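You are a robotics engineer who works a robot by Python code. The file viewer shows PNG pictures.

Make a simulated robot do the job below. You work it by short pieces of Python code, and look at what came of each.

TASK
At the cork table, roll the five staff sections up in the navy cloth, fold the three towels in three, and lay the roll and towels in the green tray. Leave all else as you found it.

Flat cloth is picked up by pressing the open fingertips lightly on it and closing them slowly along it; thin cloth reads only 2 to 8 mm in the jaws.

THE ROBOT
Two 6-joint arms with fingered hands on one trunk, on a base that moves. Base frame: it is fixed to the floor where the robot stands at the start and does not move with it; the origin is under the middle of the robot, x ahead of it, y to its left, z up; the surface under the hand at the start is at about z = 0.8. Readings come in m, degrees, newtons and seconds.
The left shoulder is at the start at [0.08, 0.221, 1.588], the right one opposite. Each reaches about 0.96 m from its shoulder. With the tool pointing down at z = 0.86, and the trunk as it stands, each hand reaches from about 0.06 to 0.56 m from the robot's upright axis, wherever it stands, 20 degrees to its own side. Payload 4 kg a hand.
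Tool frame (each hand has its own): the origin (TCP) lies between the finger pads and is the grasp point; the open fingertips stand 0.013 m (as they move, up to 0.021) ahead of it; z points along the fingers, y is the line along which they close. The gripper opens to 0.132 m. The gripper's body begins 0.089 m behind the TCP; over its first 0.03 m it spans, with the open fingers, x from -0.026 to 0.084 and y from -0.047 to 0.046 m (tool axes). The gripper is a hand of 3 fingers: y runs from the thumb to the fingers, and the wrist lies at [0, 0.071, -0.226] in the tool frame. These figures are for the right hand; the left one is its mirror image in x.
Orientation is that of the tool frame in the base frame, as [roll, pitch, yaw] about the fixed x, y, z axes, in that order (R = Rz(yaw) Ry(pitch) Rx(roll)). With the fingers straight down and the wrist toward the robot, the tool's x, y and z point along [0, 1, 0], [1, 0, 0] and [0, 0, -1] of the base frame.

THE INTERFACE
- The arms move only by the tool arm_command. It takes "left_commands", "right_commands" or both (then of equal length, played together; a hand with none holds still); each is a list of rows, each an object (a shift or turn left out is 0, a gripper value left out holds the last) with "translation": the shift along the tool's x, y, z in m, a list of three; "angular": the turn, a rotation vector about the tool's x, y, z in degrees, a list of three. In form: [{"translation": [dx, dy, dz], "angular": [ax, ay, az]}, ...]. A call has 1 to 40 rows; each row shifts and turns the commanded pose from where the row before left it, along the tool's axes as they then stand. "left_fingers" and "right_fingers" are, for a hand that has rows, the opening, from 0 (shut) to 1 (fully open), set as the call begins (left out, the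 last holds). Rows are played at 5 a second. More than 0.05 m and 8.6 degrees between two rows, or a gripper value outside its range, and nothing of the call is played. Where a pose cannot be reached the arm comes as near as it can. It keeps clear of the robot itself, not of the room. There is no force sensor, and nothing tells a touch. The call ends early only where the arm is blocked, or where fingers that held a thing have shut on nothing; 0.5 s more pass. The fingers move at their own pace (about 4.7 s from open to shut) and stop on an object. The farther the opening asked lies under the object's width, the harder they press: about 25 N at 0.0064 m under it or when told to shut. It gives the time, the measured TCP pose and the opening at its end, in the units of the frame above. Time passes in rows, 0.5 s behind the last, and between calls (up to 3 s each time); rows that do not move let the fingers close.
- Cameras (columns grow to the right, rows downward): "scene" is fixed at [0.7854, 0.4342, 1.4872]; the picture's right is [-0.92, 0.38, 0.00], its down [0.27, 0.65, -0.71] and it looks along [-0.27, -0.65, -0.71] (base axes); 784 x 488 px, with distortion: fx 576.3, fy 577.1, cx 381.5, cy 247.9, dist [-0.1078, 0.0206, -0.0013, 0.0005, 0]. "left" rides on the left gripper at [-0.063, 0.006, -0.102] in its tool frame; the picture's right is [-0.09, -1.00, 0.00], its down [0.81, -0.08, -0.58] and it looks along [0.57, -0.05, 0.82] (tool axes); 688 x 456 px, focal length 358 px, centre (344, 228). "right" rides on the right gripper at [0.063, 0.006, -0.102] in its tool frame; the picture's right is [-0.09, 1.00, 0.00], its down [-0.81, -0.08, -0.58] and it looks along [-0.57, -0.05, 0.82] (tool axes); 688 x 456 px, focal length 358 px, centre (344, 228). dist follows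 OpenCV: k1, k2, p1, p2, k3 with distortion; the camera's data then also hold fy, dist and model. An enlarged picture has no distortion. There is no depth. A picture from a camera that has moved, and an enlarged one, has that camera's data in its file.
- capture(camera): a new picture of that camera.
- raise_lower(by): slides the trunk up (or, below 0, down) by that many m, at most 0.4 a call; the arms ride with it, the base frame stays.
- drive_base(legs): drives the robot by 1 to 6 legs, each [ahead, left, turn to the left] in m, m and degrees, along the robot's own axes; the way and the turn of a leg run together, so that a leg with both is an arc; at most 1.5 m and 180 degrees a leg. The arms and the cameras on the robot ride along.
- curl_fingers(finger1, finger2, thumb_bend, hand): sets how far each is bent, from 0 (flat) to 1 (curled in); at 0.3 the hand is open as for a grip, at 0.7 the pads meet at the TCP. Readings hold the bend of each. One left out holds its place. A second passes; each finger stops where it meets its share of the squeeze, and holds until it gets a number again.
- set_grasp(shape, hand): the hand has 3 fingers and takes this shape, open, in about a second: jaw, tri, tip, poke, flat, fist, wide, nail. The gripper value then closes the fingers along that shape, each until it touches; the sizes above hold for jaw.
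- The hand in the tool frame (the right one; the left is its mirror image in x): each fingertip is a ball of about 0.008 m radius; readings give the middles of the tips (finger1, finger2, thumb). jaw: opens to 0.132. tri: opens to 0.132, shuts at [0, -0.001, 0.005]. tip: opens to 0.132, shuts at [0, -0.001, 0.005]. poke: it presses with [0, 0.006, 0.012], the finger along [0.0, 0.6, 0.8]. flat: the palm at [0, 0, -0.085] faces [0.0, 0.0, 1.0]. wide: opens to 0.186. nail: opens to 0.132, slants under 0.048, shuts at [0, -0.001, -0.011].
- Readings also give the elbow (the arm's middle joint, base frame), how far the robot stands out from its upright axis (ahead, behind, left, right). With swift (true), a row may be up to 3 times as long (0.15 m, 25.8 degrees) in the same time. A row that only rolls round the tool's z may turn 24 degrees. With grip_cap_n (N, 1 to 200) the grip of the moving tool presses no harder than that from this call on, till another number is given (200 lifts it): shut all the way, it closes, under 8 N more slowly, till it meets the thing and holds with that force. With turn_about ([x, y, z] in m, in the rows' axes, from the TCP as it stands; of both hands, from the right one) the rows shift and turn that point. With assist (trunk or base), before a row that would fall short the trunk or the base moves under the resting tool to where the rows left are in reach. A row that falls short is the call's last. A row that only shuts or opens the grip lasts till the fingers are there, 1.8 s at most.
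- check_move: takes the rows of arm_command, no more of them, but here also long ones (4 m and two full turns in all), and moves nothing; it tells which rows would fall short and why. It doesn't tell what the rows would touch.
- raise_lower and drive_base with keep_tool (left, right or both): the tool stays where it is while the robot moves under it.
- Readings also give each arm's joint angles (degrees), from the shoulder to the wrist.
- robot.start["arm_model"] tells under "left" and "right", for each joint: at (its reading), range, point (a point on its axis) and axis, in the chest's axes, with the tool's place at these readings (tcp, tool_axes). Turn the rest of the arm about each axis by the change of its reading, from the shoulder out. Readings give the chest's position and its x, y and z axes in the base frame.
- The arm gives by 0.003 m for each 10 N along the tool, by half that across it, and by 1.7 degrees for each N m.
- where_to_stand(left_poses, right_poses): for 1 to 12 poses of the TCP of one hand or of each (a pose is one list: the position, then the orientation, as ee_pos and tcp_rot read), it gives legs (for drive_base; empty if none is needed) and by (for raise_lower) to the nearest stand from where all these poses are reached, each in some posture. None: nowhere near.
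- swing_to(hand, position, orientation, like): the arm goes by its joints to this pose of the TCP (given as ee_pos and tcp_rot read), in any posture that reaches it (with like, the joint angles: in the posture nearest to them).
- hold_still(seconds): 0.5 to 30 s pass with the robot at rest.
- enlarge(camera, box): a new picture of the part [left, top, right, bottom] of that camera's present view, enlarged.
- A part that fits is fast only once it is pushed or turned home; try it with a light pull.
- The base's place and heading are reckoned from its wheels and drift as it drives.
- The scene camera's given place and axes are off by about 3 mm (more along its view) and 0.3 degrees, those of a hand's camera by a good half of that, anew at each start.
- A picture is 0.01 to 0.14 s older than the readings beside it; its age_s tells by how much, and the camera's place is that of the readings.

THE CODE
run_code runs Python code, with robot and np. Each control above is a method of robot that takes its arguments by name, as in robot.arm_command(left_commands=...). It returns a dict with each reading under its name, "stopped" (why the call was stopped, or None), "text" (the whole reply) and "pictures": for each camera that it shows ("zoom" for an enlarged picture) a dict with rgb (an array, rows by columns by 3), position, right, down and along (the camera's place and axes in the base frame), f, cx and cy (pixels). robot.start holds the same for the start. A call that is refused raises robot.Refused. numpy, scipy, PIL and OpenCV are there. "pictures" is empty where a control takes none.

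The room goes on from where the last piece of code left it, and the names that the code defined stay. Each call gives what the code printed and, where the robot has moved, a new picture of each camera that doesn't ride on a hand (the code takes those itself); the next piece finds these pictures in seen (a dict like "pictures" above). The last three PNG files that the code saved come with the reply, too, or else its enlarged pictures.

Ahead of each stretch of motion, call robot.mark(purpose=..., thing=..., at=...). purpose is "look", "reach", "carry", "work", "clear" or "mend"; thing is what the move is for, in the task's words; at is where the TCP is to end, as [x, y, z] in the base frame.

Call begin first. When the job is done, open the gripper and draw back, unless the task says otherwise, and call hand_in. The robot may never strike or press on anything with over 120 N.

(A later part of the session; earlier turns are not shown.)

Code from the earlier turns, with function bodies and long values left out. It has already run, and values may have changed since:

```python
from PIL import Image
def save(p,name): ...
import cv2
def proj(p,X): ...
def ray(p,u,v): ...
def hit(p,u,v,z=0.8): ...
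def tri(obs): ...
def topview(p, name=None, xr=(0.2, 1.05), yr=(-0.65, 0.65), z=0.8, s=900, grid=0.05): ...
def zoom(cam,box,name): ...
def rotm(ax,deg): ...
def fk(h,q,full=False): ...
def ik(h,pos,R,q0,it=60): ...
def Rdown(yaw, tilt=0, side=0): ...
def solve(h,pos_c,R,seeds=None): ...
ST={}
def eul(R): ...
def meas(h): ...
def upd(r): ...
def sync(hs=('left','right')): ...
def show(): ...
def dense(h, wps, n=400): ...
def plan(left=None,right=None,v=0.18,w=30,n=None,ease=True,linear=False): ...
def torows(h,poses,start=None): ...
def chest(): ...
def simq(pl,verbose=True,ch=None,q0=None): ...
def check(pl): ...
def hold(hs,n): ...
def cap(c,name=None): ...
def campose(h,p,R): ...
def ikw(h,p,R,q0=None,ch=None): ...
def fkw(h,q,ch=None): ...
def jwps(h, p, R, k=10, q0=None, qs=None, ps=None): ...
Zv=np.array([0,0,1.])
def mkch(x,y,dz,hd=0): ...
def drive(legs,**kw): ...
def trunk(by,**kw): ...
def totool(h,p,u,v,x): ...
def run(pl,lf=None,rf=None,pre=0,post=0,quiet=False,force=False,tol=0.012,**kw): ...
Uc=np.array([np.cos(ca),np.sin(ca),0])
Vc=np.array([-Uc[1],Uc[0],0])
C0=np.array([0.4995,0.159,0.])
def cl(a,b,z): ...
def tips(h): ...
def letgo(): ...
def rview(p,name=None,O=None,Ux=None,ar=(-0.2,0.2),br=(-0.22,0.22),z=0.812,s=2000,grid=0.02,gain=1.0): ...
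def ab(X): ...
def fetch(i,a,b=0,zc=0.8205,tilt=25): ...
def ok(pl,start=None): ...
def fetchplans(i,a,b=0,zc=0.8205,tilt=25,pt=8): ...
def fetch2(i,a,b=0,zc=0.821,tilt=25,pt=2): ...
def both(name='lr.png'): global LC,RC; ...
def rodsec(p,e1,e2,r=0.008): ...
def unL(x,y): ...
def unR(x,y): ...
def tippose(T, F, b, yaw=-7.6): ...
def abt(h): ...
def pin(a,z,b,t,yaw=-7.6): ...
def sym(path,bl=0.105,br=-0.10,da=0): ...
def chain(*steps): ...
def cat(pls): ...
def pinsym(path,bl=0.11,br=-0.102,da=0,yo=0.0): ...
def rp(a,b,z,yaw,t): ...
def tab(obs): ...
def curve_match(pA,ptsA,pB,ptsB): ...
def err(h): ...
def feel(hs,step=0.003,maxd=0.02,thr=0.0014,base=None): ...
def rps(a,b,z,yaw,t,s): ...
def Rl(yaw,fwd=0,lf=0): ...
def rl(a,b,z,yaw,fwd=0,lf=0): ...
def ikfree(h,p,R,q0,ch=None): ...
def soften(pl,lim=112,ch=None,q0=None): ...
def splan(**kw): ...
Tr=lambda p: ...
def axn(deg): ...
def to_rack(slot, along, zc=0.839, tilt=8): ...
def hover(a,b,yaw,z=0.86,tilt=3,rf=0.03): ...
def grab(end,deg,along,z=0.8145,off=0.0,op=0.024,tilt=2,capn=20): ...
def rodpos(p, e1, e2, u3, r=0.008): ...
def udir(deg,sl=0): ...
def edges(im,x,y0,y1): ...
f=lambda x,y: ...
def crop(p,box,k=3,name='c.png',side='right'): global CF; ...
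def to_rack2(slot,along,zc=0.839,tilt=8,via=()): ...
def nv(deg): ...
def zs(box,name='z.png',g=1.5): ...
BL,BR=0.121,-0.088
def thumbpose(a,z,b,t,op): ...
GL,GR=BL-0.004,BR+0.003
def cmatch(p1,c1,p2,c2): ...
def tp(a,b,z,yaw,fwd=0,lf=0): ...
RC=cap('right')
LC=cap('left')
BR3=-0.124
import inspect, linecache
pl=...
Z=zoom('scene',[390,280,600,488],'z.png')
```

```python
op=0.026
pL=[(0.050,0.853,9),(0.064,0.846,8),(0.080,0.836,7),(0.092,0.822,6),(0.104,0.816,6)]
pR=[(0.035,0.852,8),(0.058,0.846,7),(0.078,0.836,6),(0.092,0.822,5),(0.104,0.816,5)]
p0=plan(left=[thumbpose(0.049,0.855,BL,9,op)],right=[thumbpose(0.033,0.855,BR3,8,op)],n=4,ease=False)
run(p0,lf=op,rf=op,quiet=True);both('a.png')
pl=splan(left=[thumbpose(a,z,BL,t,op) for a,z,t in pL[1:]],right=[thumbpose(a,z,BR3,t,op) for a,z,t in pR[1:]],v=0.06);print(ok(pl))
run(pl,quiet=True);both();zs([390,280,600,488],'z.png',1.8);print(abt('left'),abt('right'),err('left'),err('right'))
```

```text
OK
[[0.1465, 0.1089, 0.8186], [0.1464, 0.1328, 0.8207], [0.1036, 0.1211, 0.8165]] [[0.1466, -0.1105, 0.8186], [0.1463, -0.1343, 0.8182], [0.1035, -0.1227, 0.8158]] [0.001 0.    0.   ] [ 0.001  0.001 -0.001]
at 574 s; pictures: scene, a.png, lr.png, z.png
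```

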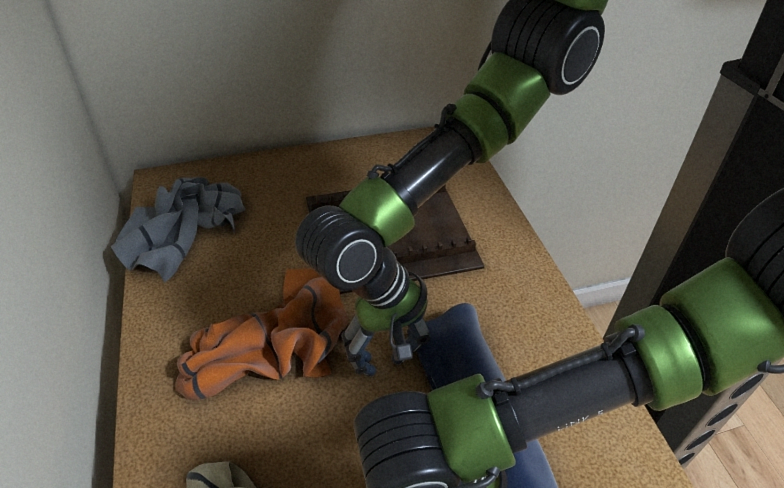

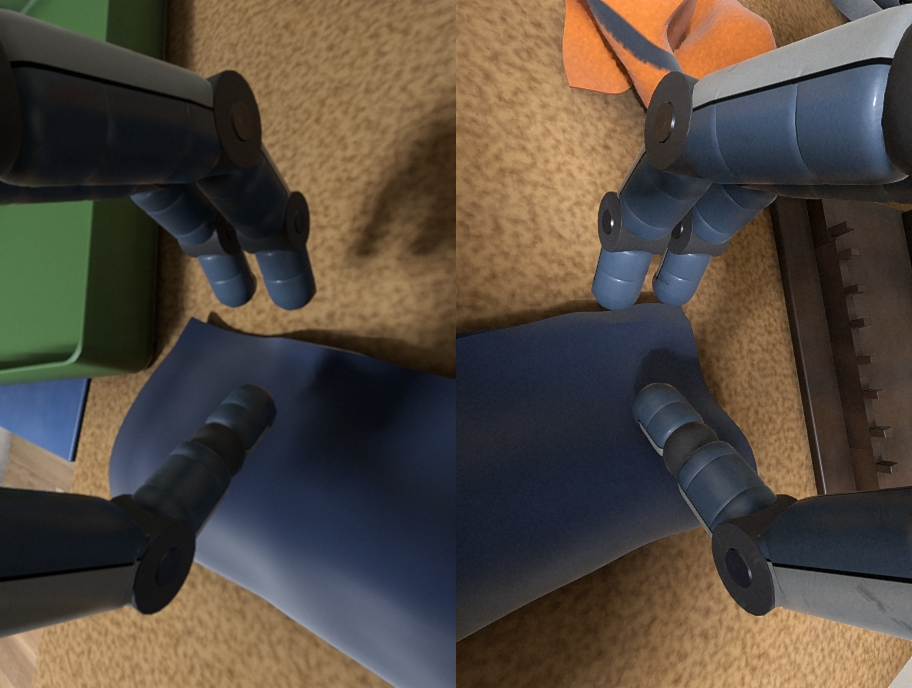

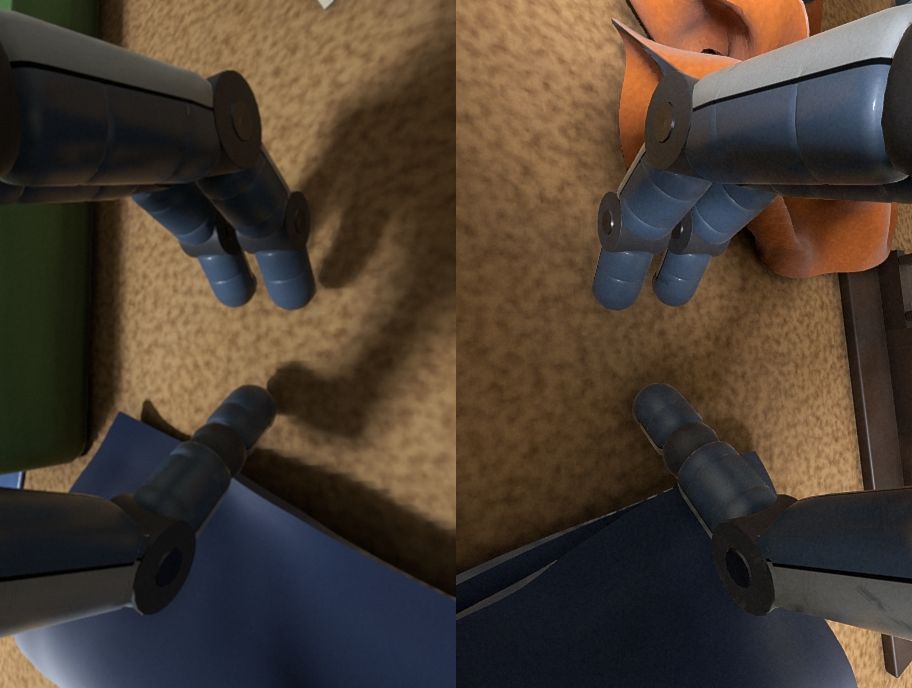

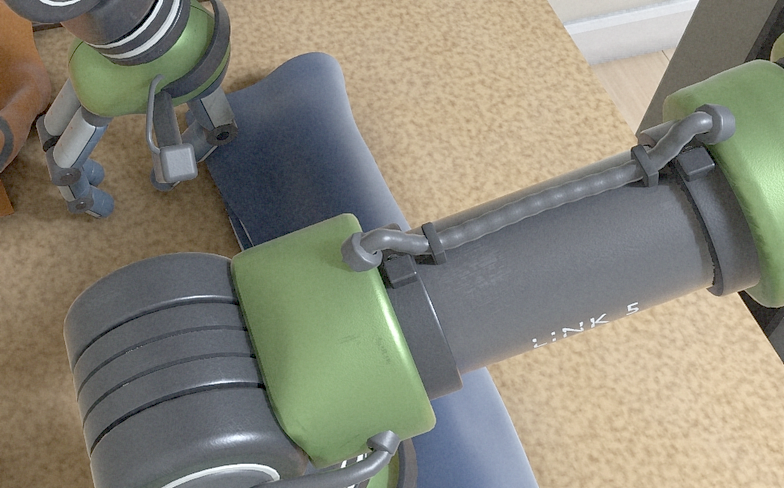

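```python
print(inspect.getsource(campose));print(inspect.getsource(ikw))
for (a,b,z,yw,fw,lf) in [(0.02,-0.28,0.885,-7.6,10,65),(0.02,-0.28,0.885,-7.6,20,60),(0.02,-0.26,0.88,10,20,60),(0.02,-0.27,0.88,30,20,55),(0.03,-0.27,0.88,60,30,40),(0.03,-0.27,0.88,-30,20,55)]:
    P=rl(a,b,z,yw,fw,lf)
    pl=plan(right=[rl(0.11,-0.14,0.87,-7.6,14,10),P],v=0.2,w=40)
    print((a,b,z,yw,fw,lf),len(pl['right']));simq(pl)
    c=campose('right',*P) if True else None
    print('  cam',ab(c['position']).round(3),'end px',proj(c,cl(0.025,-0.17,0.82)).round())
```

```text
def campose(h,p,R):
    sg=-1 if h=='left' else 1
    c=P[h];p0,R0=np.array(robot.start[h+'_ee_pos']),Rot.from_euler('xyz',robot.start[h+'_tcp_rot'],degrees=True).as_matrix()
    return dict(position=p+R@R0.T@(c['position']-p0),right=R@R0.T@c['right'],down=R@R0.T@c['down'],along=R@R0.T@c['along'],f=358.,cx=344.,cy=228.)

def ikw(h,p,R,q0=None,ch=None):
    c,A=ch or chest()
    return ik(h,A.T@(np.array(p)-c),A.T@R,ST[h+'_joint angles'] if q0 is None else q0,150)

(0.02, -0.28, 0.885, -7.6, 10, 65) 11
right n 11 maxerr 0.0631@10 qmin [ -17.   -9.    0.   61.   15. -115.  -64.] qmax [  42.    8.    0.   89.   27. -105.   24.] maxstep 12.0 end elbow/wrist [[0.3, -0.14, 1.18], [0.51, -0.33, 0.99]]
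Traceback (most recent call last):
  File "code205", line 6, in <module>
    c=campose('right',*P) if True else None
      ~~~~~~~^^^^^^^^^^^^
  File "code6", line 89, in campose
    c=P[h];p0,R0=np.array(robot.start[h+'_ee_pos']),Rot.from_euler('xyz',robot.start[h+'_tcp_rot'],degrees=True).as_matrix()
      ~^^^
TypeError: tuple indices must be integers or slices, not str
at 574 s; pictures: none, as the robot has not moved
```

```python
P=robot.start['pictures'];print(list(P))
for (a,b,z,yw,fw,lf) in [(0.02,-0.28,0.885,-7.6,35,60),(0.02,-0.26,0.88,20,35,55),(0.02,-0.27,0.88,40,35,50),(0.03,-0.27,0.88,70,35,35),(0.03,-0.27,0.88,-40,35,45),(0.06,-0.28,0.88,-70,20,35),(0.0,-0.28,0.88,80,45,30)]:
    Q_=rl(a,b,z,yw,fw,lf)
    pl=plan(right=[rl(0.11,-0.14,0.87,-7.6,14,10),Q_],v=0.2,w=40)
    print((a,b,z,yw,fw,lf),len(pl['right']));simq(pl)
    c=campose('right',*Q_)
    print('  cam',ab(c['position']).round(3),'end px',proj(c,cl(0.025,-0.17,0.82)).round())
for (a,b,z,yw,fw,lf) in [(0.02,0.28,0.89,-7.6,25,-55),(0.02,0.30,0.89,-7.6,35,-60),(0.0,0.30,0.89,-40,35,-45),(0.0,0.30,0.89,-80,40,-30),(0.04,0.30,0.89,60,30,-30)]:
    Q_=rl(a,b,z,yw,fw,lf)
    pl=plan(left=[rl(0.11,0.14,0.88,-7.6,16,-10),Q_],v=0.2,w=40)
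    print((a,b,z,yw,fw,lf),len(pl['left']));simq(pl)
    c=campose('left',*Q_)
    print('  cam',ab(c['position']).round(3),'end px',proj(c,cl(0.025,0.206,0.82)).round())
```

```text
['scene', 'right', 'left']
(0.02, -0.28, 0.885, -7.6, 35, 60) 11
right n 11 maxerr 0.0001@6 qmin [ -17.  -15.    0.   66.   15. -110.  -78.] qmax [  47.    8.    0.   94.   24. -101.   24.] maxstep 15.0 end elbow/wrist [[0.24, -0.09, 1.18], [0.45, -0.31, 1.02]]
  cam [-0.036 -0.337  0.975] end px [289.  95.]
(0.02, -0.26, 0.88, 20, 35, 55) 12
right n 12 maxerr 0.0001@1 qmin [ -17.  -21.    0.   66.   15. -106.  -92.] qmax [ 42.   8.   0.  98.  20. -89.  24.] maxstep 16.0 end elbow/wrist [[0.19, -0.05, 1.19], [0.43, -0.26, 1.04]]
  cam [-0.061 -0.31   0.953] end px [298.  74.]
(0.02, -0.27, 0.88, 40, 35, 50) 14
right n 14 maxerr 0.0001@1 qmin [ -17.  -26.    0.   66.    9. -106. -105.] qmax [ 43.   8.   0. 102.  19. -75.  24.] maxstep 16.0 end elbow/wrist [[0.17, -0.03, 1.2], [0.4, -0.24, 1.06]]
  cam [-0.073 -0.318  0.938] end px [332.  33.]
(0.03, -0.27, 0.88, 70, 35, 35) 16
right n 16 maxerr 0.0002@14 qmin [ -17.  -35.    0.   66.  -11. -106. -103.] qmax [ 28.   8.   0. 106.  16. -43.  24.] maxstep 17.0 end elbow/wrist [[0.1, -0.03, 1.23], [0.37, -0.17, 1.07]]
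  cam [-0.074 -0.313  0.923] end px [432.   0.]
(0.03, -0.27, 0.88, -40, 35, 45) 10
right n 10 maxerr 0.0069@9 qmin [ -17.  -15.    0.   66.   15. -115.  -38.] qmax [  45.    8.    0.   92.   33. -103.   24.] maxstep 12.0 end elbow/wrist [[0.23, -0.08, 1.18], [0.44, -0.29, 1.02]]
  cam [-0.    -0.307  0.99 ] end px [248.  99.]
(0.06, -0.28, 0.88, -70, 20, 35) 13
right n 13 maxerr 0.0252@12 qmin [ -17.  -11.    0.   66.   15. -115.   13.] qmax [  41.    8.    0.   89.   49. -104.   24.] maxstep 12.0 end elbow/wrist [[0.25, -0.1, 1.18], [0.48, -0.3, 1.03]]
  cam [ 0.082 -0.319  0.991] end px [211. 155.]
(0.0, -0.28, 0.88, 80, 45, 30) 18
right n 18 maxerr 0.0002@17 qmin [ -19.  -42.    0.   66.  -31. -106. -156.] qmax [ 45.   8.   0. 106.  44. -20.  24.] maxstep 62.0 end elbow/wrist [[0.1, 0.04, 1.25], [0.3, -0.15, 1.05]]
  cam [-0.11  -0.324  0.901] end px [460.  45.]
(0.02, 0.28, 0.89, -7.6, 25, -55) 10
left n 10 maxerr 0.0001@1 qmin [  -9.    0.    0.   50.    2. -115.  -80.] qmax [  40.   16.    0.   84.   11. -106.    1.] maxstep 13.0 end elbow/wrist [[0.36, 0.42, 1.21], [0.59, 0.62, 1.04]]
  cam [-0.022  0.328  0.992] end px [385. 138.]
(0.02, 0.3, 0.89, -7.6, 35, -60) 11
left n 11 maxerr 0.0001@9 qmin [  -9.   -1.    0.   40.    2. -111.  -92.] qmax [  44.   21.    0.   85.   12. -106.    1.] maxstep 13.0 end elbow/wrist [[0.38, 0.45, 1.22], [0.58, 0.65, 1.02]]
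  cam [-0.036  0.358  0.98 ] end px [402. 121.]
(0.0, 0.3, 0.89, -40, 35, -45) 12
left n 12 maxerr 0.0001@1 qmin [  -9.   -7.    0.   62.    2. -109. -107.] qmax [ 47.  11.   0.  91.  10. -93.   1.] maxstep 13.0 end elbow/wrist [[0.28, 0.35, 1.18], [0.5, 0.6, 1.08]]
  cam [-0.088  0.333  0.965] end px [362.  63.]
(0.0, 0.3, 0.89, -80, 40, -30) 16
left n 16 maxerr 0.0001@12 qmin [  -9.  -20.    0.   62.   -8. -109. -140.] qmax [ 51.  11.   0. 101.  23. -57.   1.] maxstep 16.0 end elbow/wrist [[0.21, 0.27, 1.19], [0.42, 0.53, 1.08]]
  cam [-0.109  0.33   0.93 ] end px [280.  27.]
(0.04, 0.3, 0.89, 60, 30, -30) 13
left n 13 maxerr 0.0573@12 qmin [  -9.    1.    0.   60.    2. -115.  -10.] qmax [  46.   11.    0.   83.   37. -106.    1.] maxstep 12.0 end elbow/wrist [[0.33, 0.4, 1.2], [0.54, 0.63, 1.05]]
  cam [0.043 0.335 1.005] end px [455. 167.]
at 574 s; pictures: none, as the robot has not moved
```

```python
Q_=rl(0.03,-0.27,0.882,-15,35,56)
pl=splan(right=[rl(0.118,-0.135,0.865,-7.6,14,6),rl(0.08,-0.2,0.888,-10,26,30),Q_],v=0.2,w=38);print(ok(pl));simq(pl)
robot.mark(purpose='look',thing='roll',at=Q_[0].tolist())
run(pl,quiet=True);RC=cap('right','r.png');u,v=proj(RC,cl(0.025,-0.17,0.82));print(u,v)
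ZR=zoom('right',[int(u-130),max(0,int(v-90)),int(u+130),max(0,int(v-90))+172],'z.png')
Image.fromarray(np.rot90((255*(ZR['rgb']/255.)**(1/2.0)).astype(np.uint8),2)).save('z.png')
```

```text
OK
right n 11 maxerr 0.0001@5 qmin [ -17.  -17.    0.   66.   15. -111.  -67.] qmax [  44.    8.    0.   97.   25. -100.   24.] maxstep 13.0 end elbow/wrist [[0.24, -0.09, 1.18], [0.46, -0.3, 1.02]]
269.1051346818363 96.67221481645399
at 577 s; pictures: scene, r.png, z.png
```

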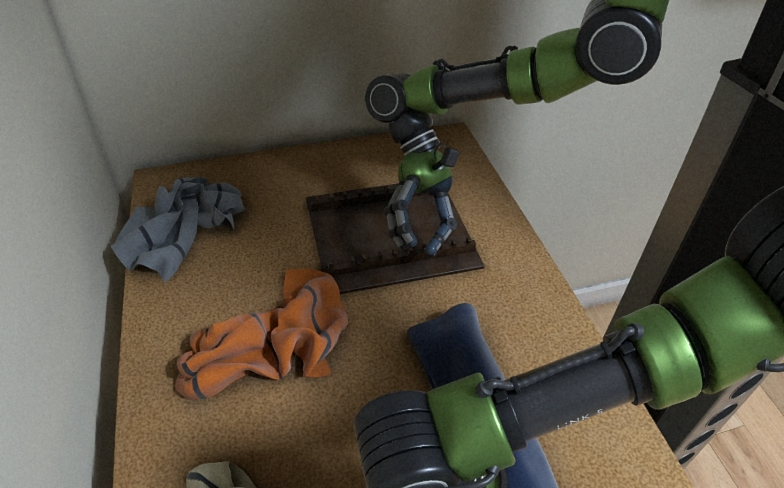

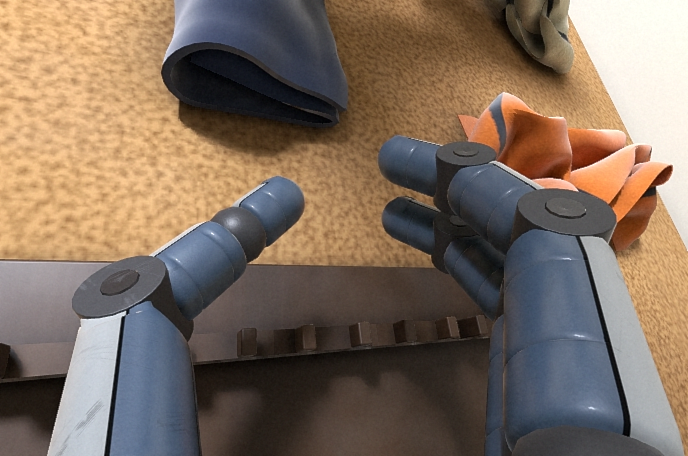

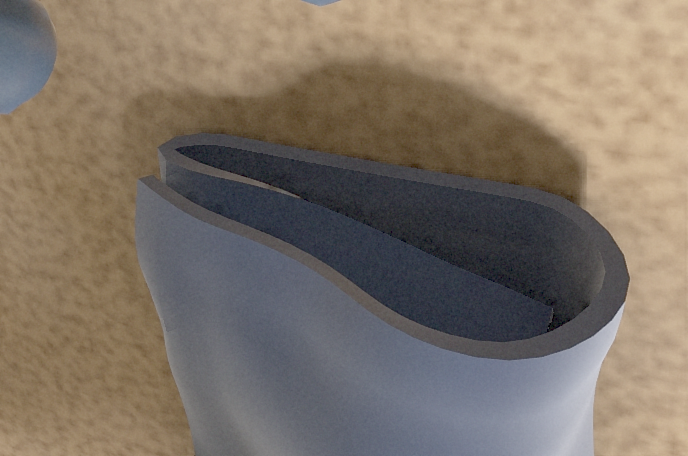

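```python
def xview(p,b,name=None,ar=(-0.06,0.11),zr=(0.785,0.885),s=6000,gain=2.2,grid=0.01):
    a=np.arange(ar[0],ar[1],1/s);z=np.arange(zr[1],zr[0],-1/s)
    Zz,A=np.meshgrid(z,a,indexing='ij');X=C0+A[...,None]*Uc+b*Vc+Zz[...,None]*Zv
    uv=proj(p,X).astype(np.float32);im=cv2.remap(p['rgb'],uv[...,0],uv[...,1],cv2.INTER_CUBIC)
    im=np.ascontiguousarray((255*(im/255.)**(1/gain)).astype(np.uint8));ov=im.copy()
    for x in np.arange(np.ceil(ar[0]/grid)*grid,ar[1],grid):
        c=int(round((x-ar[0])*s));cv2.line(ov,(c,0),(c,im.shape[0]),(255,255,255),1)
        for I in(im,ov):cv2.putText(I,'%.2f'%x,(c+2,12),0,0.4,(255,255,0),1)
    for y in np.arange(np.ceil(zr[0]/grid)*grid,zr[1],grid):
        r=int(round((zr[1]-y)*s));cv2.line(ov,(0,r),(im.shape[1],r),(255,255,255),1)
        for I in(im,ov):cv2.putText(I,'%.2f'%y,(2,r-2),0,0.4,(255,255,0),1)
    im=cv2.addWeighted(im,0.8,ov,0.2,0)
    if name:Image.fromarray(im).save(name)
    return im
xview(ZR,-0.172,'x.png');zs([390,280,600,488],'z.png',1.8)
```

```text
at 577 s; pictures: x.png, z.png
```

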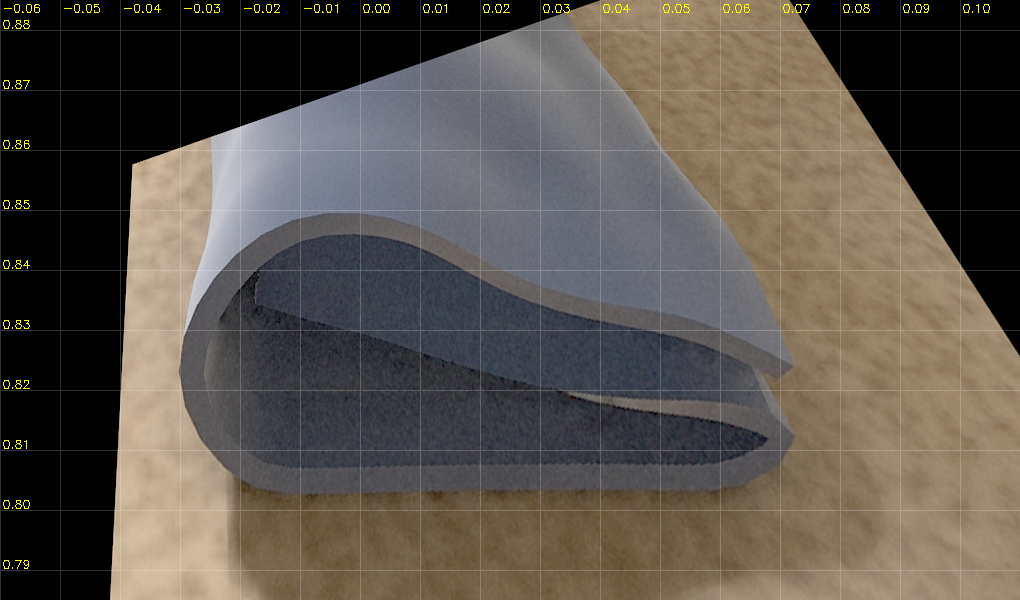

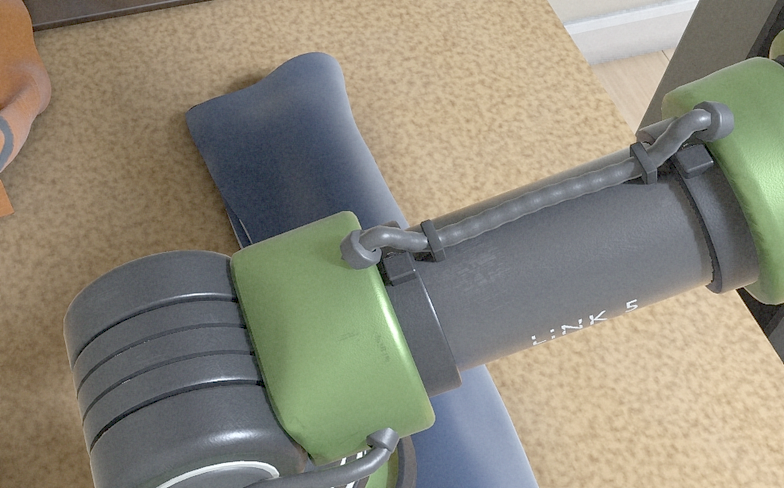

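```python
import re
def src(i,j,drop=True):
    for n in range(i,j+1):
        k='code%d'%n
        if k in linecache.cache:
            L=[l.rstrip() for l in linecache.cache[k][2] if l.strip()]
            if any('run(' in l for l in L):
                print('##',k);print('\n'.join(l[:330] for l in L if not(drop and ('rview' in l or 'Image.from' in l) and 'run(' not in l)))
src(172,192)
```

```text
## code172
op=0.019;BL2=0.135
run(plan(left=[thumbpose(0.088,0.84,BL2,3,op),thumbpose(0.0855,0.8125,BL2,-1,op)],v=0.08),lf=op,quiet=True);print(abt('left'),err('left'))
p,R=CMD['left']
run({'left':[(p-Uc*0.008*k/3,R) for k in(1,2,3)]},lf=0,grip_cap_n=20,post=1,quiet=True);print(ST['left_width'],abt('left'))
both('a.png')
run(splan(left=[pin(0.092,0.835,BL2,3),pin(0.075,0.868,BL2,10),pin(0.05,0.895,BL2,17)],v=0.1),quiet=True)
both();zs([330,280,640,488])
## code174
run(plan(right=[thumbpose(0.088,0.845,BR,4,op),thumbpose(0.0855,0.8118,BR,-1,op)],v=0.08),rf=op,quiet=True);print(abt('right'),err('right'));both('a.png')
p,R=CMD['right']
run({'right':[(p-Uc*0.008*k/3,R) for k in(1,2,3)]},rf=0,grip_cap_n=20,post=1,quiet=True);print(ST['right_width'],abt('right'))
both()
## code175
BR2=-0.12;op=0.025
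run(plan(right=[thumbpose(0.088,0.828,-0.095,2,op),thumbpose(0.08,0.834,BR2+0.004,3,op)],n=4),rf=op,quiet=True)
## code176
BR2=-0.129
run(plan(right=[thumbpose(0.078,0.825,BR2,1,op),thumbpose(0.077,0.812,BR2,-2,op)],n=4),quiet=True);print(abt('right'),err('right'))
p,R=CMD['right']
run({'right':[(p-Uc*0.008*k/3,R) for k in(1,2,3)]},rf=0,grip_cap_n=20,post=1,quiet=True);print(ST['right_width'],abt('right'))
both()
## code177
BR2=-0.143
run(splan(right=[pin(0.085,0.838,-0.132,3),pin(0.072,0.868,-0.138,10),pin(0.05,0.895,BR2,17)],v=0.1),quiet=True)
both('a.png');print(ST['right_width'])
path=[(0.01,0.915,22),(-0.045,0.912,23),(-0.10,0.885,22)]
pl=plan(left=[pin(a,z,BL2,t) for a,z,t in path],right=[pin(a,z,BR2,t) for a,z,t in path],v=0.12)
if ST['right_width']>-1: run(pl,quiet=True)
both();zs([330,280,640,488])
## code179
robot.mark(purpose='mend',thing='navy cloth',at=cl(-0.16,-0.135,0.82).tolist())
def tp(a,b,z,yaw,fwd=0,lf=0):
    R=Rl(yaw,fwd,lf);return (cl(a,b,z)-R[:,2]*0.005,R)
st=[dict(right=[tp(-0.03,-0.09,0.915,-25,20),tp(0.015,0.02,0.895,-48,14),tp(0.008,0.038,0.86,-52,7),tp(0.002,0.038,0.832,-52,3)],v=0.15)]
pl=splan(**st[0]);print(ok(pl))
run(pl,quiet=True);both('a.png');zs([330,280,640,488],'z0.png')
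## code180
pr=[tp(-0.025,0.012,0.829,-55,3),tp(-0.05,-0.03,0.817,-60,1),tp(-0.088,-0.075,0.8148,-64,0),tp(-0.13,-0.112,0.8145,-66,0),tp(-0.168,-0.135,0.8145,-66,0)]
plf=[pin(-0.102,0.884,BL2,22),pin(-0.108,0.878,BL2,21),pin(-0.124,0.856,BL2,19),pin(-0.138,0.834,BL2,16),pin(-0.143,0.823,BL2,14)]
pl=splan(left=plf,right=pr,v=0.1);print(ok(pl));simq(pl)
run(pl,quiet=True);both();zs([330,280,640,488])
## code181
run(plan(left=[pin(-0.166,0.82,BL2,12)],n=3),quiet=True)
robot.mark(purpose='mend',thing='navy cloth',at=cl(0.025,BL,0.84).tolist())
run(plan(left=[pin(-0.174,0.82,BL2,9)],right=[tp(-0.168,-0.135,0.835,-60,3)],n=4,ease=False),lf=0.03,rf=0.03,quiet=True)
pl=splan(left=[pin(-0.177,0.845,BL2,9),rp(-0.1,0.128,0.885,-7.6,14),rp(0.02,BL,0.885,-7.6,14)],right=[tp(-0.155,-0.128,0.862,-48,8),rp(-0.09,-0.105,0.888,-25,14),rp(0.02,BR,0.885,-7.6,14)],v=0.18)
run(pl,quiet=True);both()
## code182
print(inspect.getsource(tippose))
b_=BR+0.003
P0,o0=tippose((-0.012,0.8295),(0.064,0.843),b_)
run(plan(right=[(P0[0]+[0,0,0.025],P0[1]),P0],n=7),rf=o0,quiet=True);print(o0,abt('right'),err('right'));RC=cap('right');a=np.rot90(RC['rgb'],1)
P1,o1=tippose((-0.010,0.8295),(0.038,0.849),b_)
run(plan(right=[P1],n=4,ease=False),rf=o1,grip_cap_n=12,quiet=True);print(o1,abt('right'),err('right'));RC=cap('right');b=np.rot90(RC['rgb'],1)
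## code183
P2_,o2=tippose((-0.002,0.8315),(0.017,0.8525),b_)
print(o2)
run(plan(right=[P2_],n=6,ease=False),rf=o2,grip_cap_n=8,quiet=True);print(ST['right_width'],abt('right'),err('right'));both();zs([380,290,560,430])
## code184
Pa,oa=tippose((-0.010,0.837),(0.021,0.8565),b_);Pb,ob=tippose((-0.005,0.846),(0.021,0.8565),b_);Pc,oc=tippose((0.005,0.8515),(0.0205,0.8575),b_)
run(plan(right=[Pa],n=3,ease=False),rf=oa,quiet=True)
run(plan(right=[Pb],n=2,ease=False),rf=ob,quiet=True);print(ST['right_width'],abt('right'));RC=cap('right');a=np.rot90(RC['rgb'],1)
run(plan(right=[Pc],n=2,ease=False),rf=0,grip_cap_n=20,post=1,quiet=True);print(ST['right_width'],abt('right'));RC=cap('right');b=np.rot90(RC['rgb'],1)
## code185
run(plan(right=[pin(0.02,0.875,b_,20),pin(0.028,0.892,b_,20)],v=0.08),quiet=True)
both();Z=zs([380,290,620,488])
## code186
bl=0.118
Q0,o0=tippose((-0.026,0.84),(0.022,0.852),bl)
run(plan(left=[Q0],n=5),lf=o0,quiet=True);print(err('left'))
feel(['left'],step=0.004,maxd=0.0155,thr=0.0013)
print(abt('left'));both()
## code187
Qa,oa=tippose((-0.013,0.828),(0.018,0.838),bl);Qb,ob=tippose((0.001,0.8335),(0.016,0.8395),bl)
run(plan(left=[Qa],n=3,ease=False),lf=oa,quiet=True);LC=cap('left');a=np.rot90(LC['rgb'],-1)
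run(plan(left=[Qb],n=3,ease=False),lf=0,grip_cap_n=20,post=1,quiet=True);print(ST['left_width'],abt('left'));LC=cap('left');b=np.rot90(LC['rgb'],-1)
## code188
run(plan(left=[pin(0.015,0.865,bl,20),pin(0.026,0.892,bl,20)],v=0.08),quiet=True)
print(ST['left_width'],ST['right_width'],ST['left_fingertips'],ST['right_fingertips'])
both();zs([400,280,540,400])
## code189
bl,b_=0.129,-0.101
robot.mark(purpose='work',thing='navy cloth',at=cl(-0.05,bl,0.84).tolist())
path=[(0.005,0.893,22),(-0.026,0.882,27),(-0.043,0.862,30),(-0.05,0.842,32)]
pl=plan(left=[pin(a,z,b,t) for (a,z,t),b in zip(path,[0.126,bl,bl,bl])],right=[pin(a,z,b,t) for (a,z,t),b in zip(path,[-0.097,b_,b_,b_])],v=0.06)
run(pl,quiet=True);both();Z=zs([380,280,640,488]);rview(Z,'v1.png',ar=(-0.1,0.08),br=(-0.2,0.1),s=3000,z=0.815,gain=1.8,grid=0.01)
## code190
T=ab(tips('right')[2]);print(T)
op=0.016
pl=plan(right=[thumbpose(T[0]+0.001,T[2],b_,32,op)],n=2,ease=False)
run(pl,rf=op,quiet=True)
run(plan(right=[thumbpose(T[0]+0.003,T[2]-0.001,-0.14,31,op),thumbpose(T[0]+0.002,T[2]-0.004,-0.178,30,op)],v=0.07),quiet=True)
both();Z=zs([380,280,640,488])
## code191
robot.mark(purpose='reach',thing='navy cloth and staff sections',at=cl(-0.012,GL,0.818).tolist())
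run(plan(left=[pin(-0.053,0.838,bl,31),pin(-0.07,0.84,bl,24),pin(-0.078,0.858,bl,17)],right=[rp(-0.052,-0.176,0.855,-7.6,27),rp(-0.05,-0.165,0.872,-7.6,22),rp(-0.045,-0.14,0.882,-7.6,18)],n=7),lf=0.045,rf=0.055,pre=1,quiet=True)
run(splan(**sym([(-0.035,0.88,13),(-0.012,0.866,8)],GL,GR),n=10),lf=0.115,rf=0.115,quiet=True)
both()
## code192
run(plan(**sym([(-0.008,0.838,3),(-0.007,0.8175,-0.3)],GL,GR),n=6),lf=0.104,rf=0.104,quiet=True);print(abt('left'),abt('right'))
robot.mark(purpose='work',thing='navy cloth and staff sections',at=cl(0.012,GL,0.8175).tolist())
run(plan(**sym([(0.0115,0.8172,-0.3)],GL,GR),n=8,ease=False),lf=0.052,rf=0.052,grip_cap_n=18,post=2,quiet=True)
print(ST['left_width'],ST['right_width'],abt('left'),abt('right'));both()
at 577 s; pictures: none, as the robot has not moved
```

```python
robot.mark(purpose='reach',thing='roll',at=cl(0.025,GL,0.85).tolist())
pl=splan(left=[rp(0.12,0.121,0.845,-7.6,9),rp(0.10,0.12,0.878,-7.6,14),rp(0.06,GL,0.885,-7.6,14),rp(0.027,GL,0.876,-7.6,12)],
         right=[rl(0.03,-0.22,0.89,-13,30,41),rl(0.03,-0.16,0.893,-10,23,24),rl(0.028,-0.11,0.888,-8,16,8),rp(0.025,GR,0.876,-7.6,12)],v=0.16,w=28);print(ok(pl),len(pl['left']))
run(pl,lf=0.128,rf=0.128,quiet=True);print(ST['left_width'],ST['right_width'],abt('left'),abt('right'));both()
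a=rview(LC,ar=(-0.07,0.12),br=(0.04,0.24),z=0.82,s=2500,gain=1.6,grid=0.01);b=rview(RC,ar=(-0.07,0.12),br=(-0.2,-0.0),z=0.82,s=2500,gain=1.6,grid=0.01)
Image.fromarray(np.hstack([a[:470],b[:470]])).save('tl.png')
```

```text
OK 14
0.1292 0.129 [[0.098, 0.1048, 0.8855], [0.0991, 0.1298, 0.8859], [-0.0441, 0.117, 0.8568]] [[0.0967, -0.0715, 0.8848], [0.0952, -0.0955, 0.8859], [-0.0464, -0.0845, 0.8568]]
at 580 s; pictures: scene, lr.png, tl.png
```

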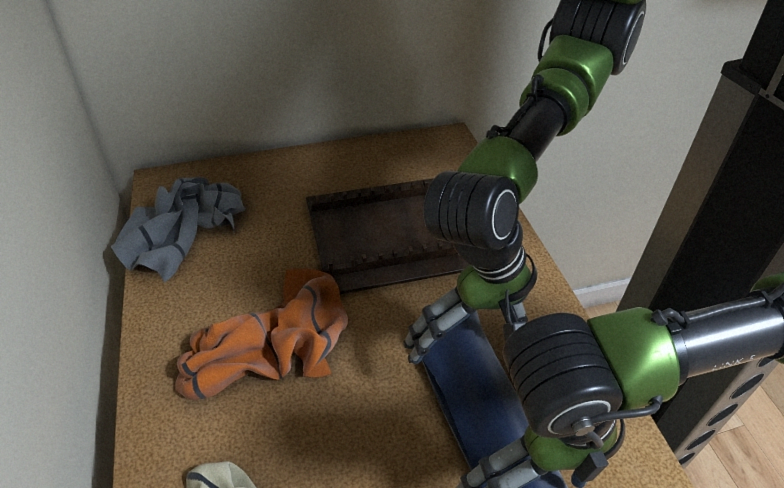

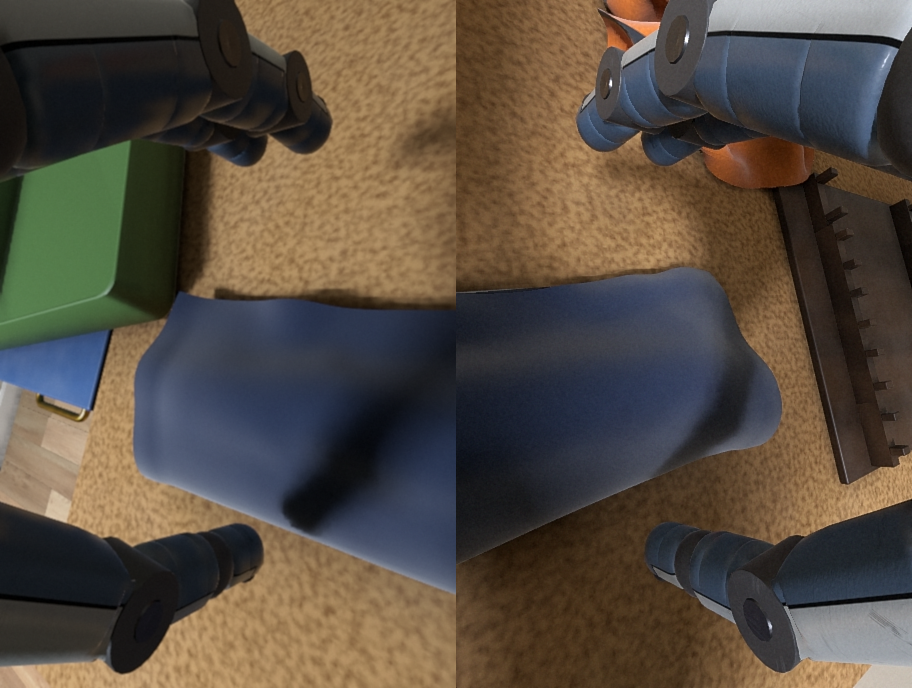

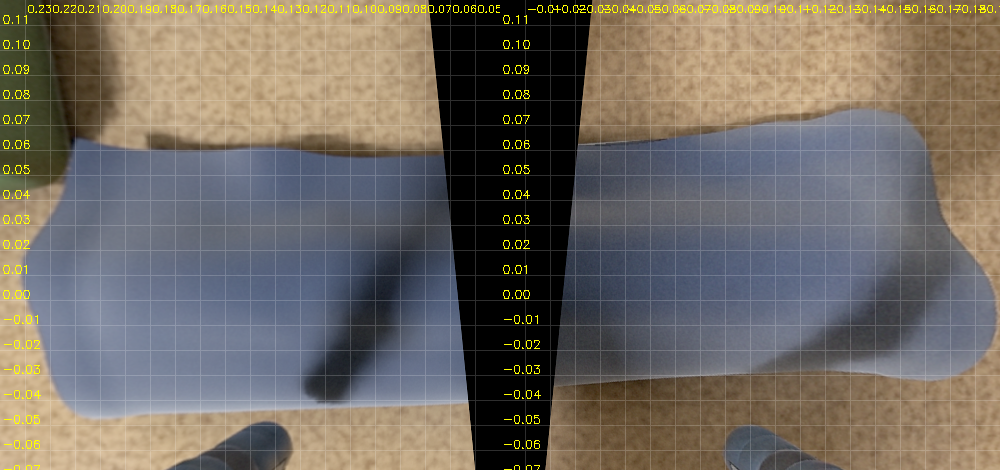

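```python
def stroke(keys,op0,bs,das,rate=0.0056):
    # keys: list of (T,F); rows timed to the fingers' own closing pace
    K=np.array([list(T)+list(F) for T,F in keys]);ops=np.linalg.norm(K[:,2:]-K[:,:2],axis=1)-0.016
    n=int(np.ceil((op0-ops[-1])/rate));o=np.linspace(op0,ops[-1],n+1)[1:]
    out={}
    for h in bs:
        L=[]
        for x in o:
            k=[np.interp(-x,-ops,K[:,i]) for i in range(4)]
            L.append(tippose((k[0]+das[h],k[1]),(k[2]+das[h],k[3]),bs[h])[0])
        out[h]=L
    return out,ops[-1]
DA=dict(left=-0.011,right=0.0);BS=dict(left=GL,right=GR)
k0=((-0.046,0.8112),(0.093,0.8112))
pl=splan(**{h:[rp(0.0235+DA[h],BS[h],0.845,-7.6,5),tippose((k0[0][0]+DA[h],k0[0][1]),(k0[1][0]+DA[h],k0[1][1]),BS[h])[0]] for h in BS},n=6)
run(pl,lf=0.123,rf=0.123,quiet=True);print(abt('left'),abt('right'),err('left'),err('right'));both('a.png')
keys=[k0,((-0.036,0.8108),(0.078,0.8115)),((-0.034,0.8108),(0.067,0.821)),((-0.032,0.8108),(0.055,0.833)),((-0.030,0.811),(0.042,0.844))]
pl,oe=stroke(keys,0.123,BS,DA);print(len(pl['left']),oe,ok(pl))
robot.mark(purpose='work',thing='roll',at=pl['left'][-1][0].tolist())
run(pl,lf=oe,rf=oe,grip_cap_n=12,quiet=True);print(ST['left_width'],ST['right_width'],abt('left'),abt('right'),err('left'),err('right'));both();zs([390,280,600,488],'z.png',1.8)
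```

```text
[[0.0829, 0.1049, 0.811], [0.083, 0.129, 0.8113], [-0.0582, 0.1161, 0.813]] [[0.0923, -0.0714, 0.8101], [0.0919, -0.0957, 0.8103], [-0.0474, -0.0841, 0.812]] [ 0. -0.  0.] [-0.     0.001 -0.   ]
11 0.06320227269466448 OK
0.0486 0.0475 [[0.0246, 0.1044, 0.8408], [0.0245, 0.1285, 0.8406], [-0.0356, 0.1158, 0.8145]] [[0.035, -0.071, 0.8409], [0.0354, -0.0957, 0.841], [-0.0232, -0.0833, 0.8133]] [ 0.    -0.001  0.   ] [0.    0.001 0.   ]
at 586 s; pictures: scene, a.png, lr.png, z.png
```

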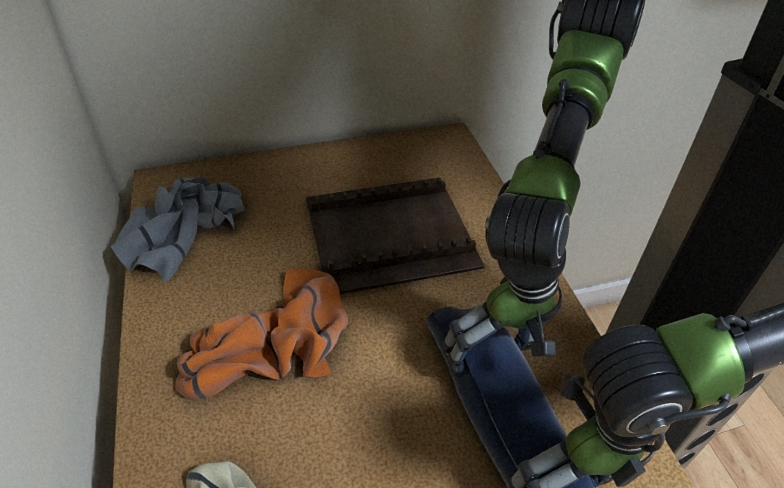

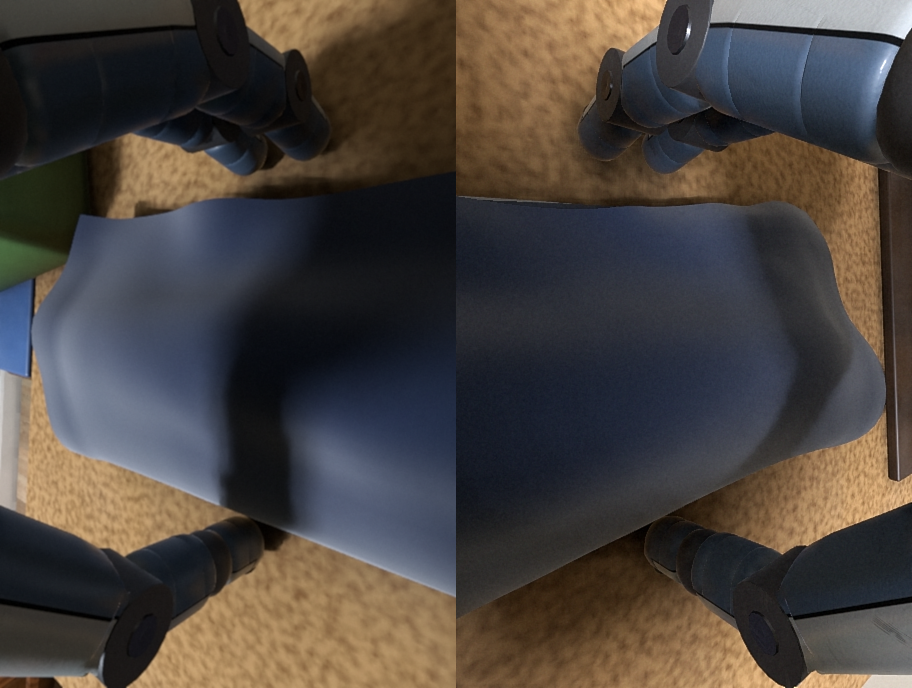

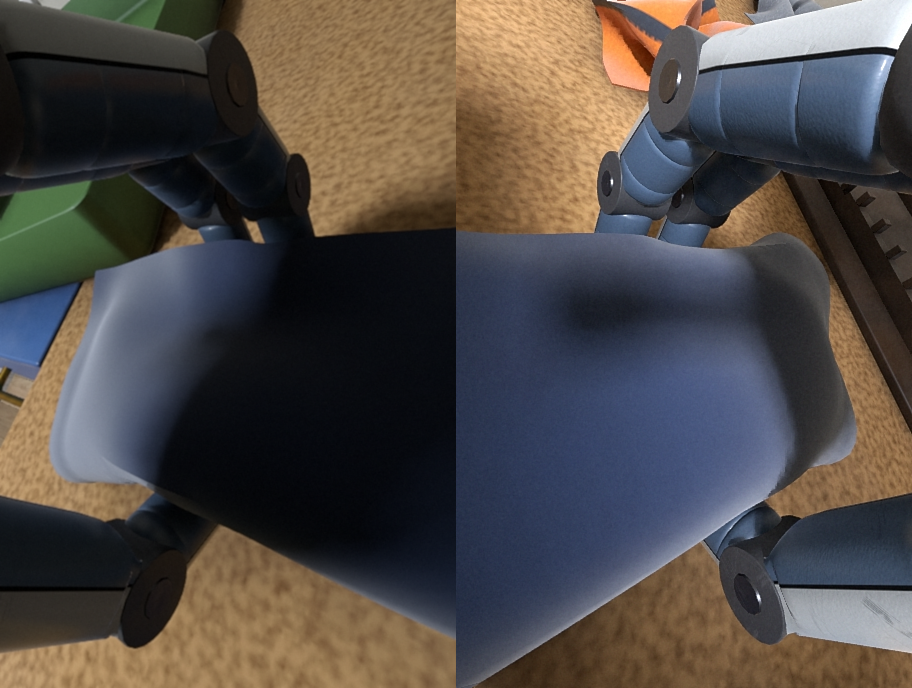

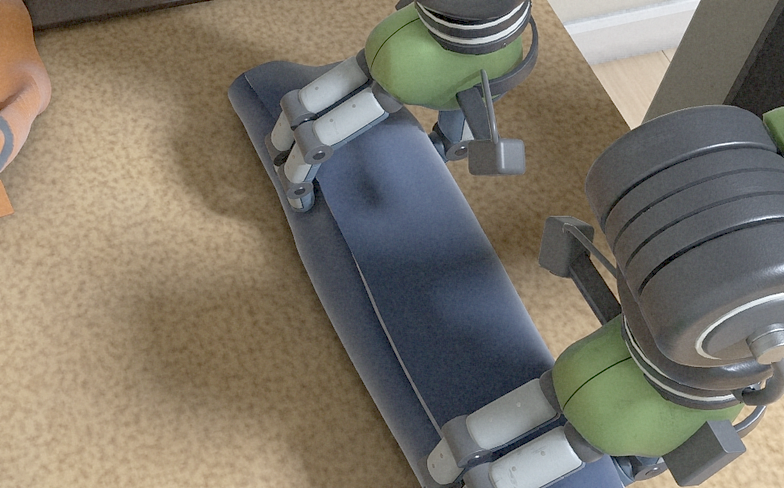

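```python
print(ST['left_fingertips'],[k for k in ST if 'bend' in k or 'finger' in k])
Q1,o1=tippose((-0.05,0.813),(0.056,0.845),GR)
robot.mark(purpose='look',thing='roll',at=cl(0.015,-0.27,0.882).tolist())
run(plan(right=[Q1],n=7,ease=False),rf=o1,quiet=True);print(o1,ST['left_width'],ST['right_width']);both('a.png')
Q_=rl(0.012,-0.27,0.884,-15,35,56)
pl=splan(right=[rp(-0.012,GR,0.875,-7.6,18),rl(-0.01,-0.12,0.91,-8,22,8),rl(0.0,-0.2,0.905,-11,29,32),Q_],v=0.18,w=36);print(ok(pl))
run(pl,rf=0.11,quiet=True);RC=cap('right','r.png');u,v=proj(RC,cl(0.005,-0.17,0.825));print(u,v,ST['left_width'])
ZR=zoom('right',[int(u-130),max(0,int(v-90)),int(u+130),max(0,int(v-90))+172],'z.png');xview(ZR,-0.172,'x.png',ar=(-0.08,0.09));zs([390,280,600,488],'z.png',1.8)
```

```text
[[-0.0121, 0.0319, 0.0049], [0.012, 0.0318, 0.0051], [-0.0005, -0.0338, 0.0038]] ['left_bend', 'left_fingertips', 'right_bend', 'right_fingertips']
0.0947248842853313 0.0483 0.0942
right hand would fall short: row 8, 9, 10, 11, 12 (row 8: the arm would meet the robot's body; short by 0.009 m and 3.0 degrees; another posture of the arm reaches the last pose; with assist the robot looks for a place from which the rows are in reach)
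right n 12 maxerr 0.0002@5 qmin [ -40.  -30.    0.   80.   17. -112.  -69.] qmax [ 46. -11.   0. 112.  24. -93.  48.] maxstep 18.0 end elbow/wrist [[0.23, -0.08, 1.18], [0.44, -0.3, 1.02]]
Traceback (most recent call last):
  File "code212", line 7, in <module>
    run(pl,rf=0.11,quiet=True);RC=cap('right','r.png');u,v=proj(RC,cl(0.005,-0.17,0.825));print(u,v,ST['left_width'])
    ~~~^^^^^^^^^^^^^^^^^^^^^^^
  File "code14", line 13, in run
    simq(pl);raise RuntimeError(t[:700])
             ^^^^^^^^^^^^^^^^^^^^^^^^^^^
RuntimeError: right hand would fall short: row 8, 9, 10, 11, 12 (row 8: the arm would meet the robot's body; short by 0.009 m and 3.0 degrees; another posture of the arm reaches the last pose; with assist the robot looks for a place from which the rows are in reach)
right fingertips at the last pose, as now bent (base frame): [[0.522, -0.108, 0.917], [0.529, -0.123, 0.899], [0.429, -0.096, 0.855]]
at 587 s; pictures: scene, a.png
```

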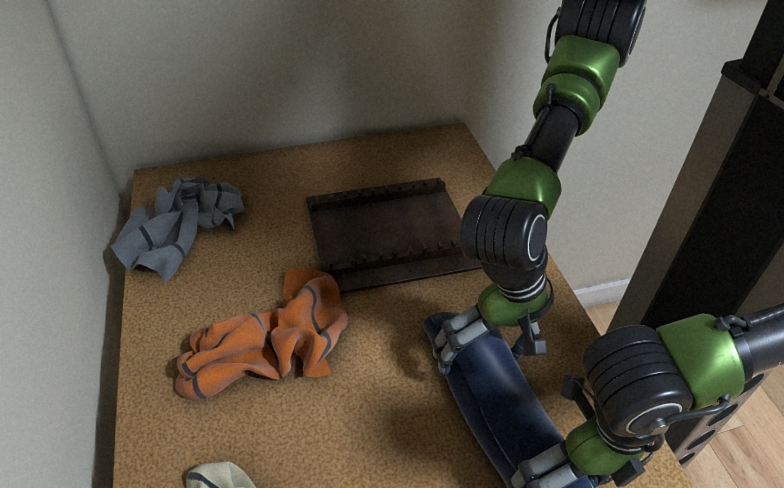

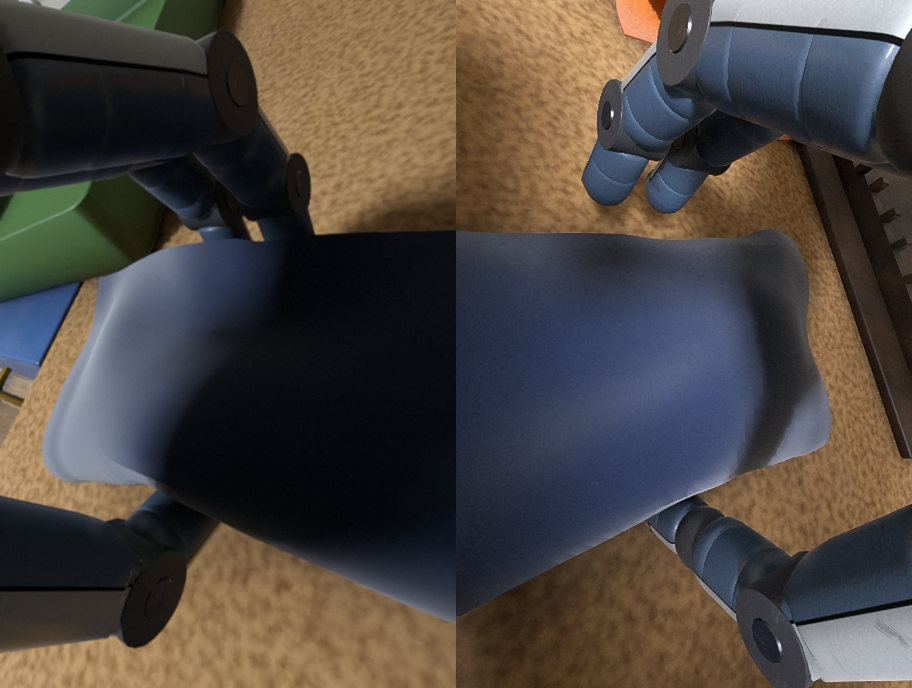

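```python
for mid in [[rp(-0.012,GR,0.875,-7.6,16),rl(0.01,-0.12,0.905,-8,21,6),rl(0.03,-0.2,0.90,-11,27,30),rl(0.03,-0.27,0.882,-15,35,56)],
            [rp(-0.012,GR,0.875,-7.6,16),rl(0.01,-0.12,0.905,-8,21,6),rl(0.03,-0.2,0.90,-11,25,30),rl(0.025,-0.27,0.882,-10,29,52)],
            [rp(-0.012,GR,0.875,-7.6,16),rl(0.01,-0.12,0.905,-8,21,0),rl(0.02,-0.22,0.90,-8,22,20),rl(0.02,-0.28,0.882,-8,27,48)]]:
    pl=splan(right=mid,v=0.18,w=36);print(ok(pl))
```

```text
OK
OK
OK
at 587 s; pictures: scene
```

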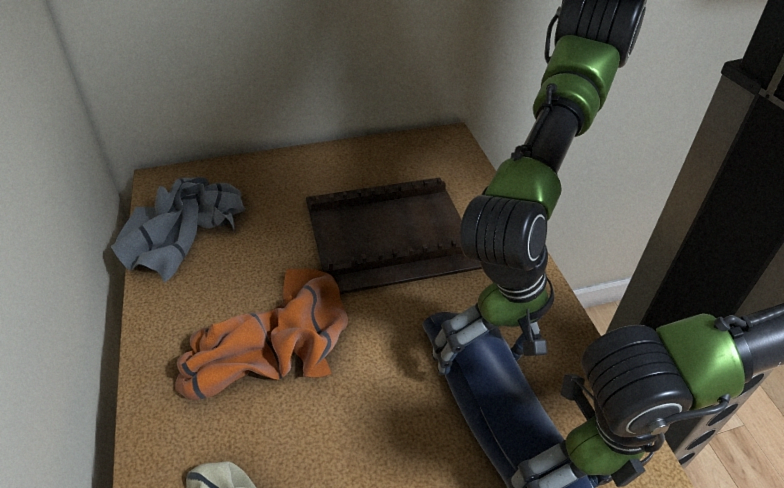

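```python
pl=splan(right=[rp(-0.011,GR-0.01,0.85,-7.6,17),rl(-0.008,-0.15,0.882,-8,18,5),rl(0.012,-0.22,0.895,-9,24,28),rl(0.025,-0.275,0.884,-10,29,52)],v=0.18,w=36);print(ok(pl))
run(pl,rf=0.115,quiet=True);RC=cap('right','r.png');u,v=proj(RC,cl(0.0,-0.17,0.825));print(u,v,ST['left_width'])
ZR=zoom('right',[int(u-130),max(0,int(v-90)),int(u+130),max(0,int(v-90))+172],'z.png');xview(ZR,-0.172,'x.png',ar=(-0.08,0.09));zs([390,280,600,488],'z.png',1.8)
```

```text
OK
242.54899333110245 60.33204990716732 0.0483
at 590 s; pictures: scene, r.png, x.png, z.png
```

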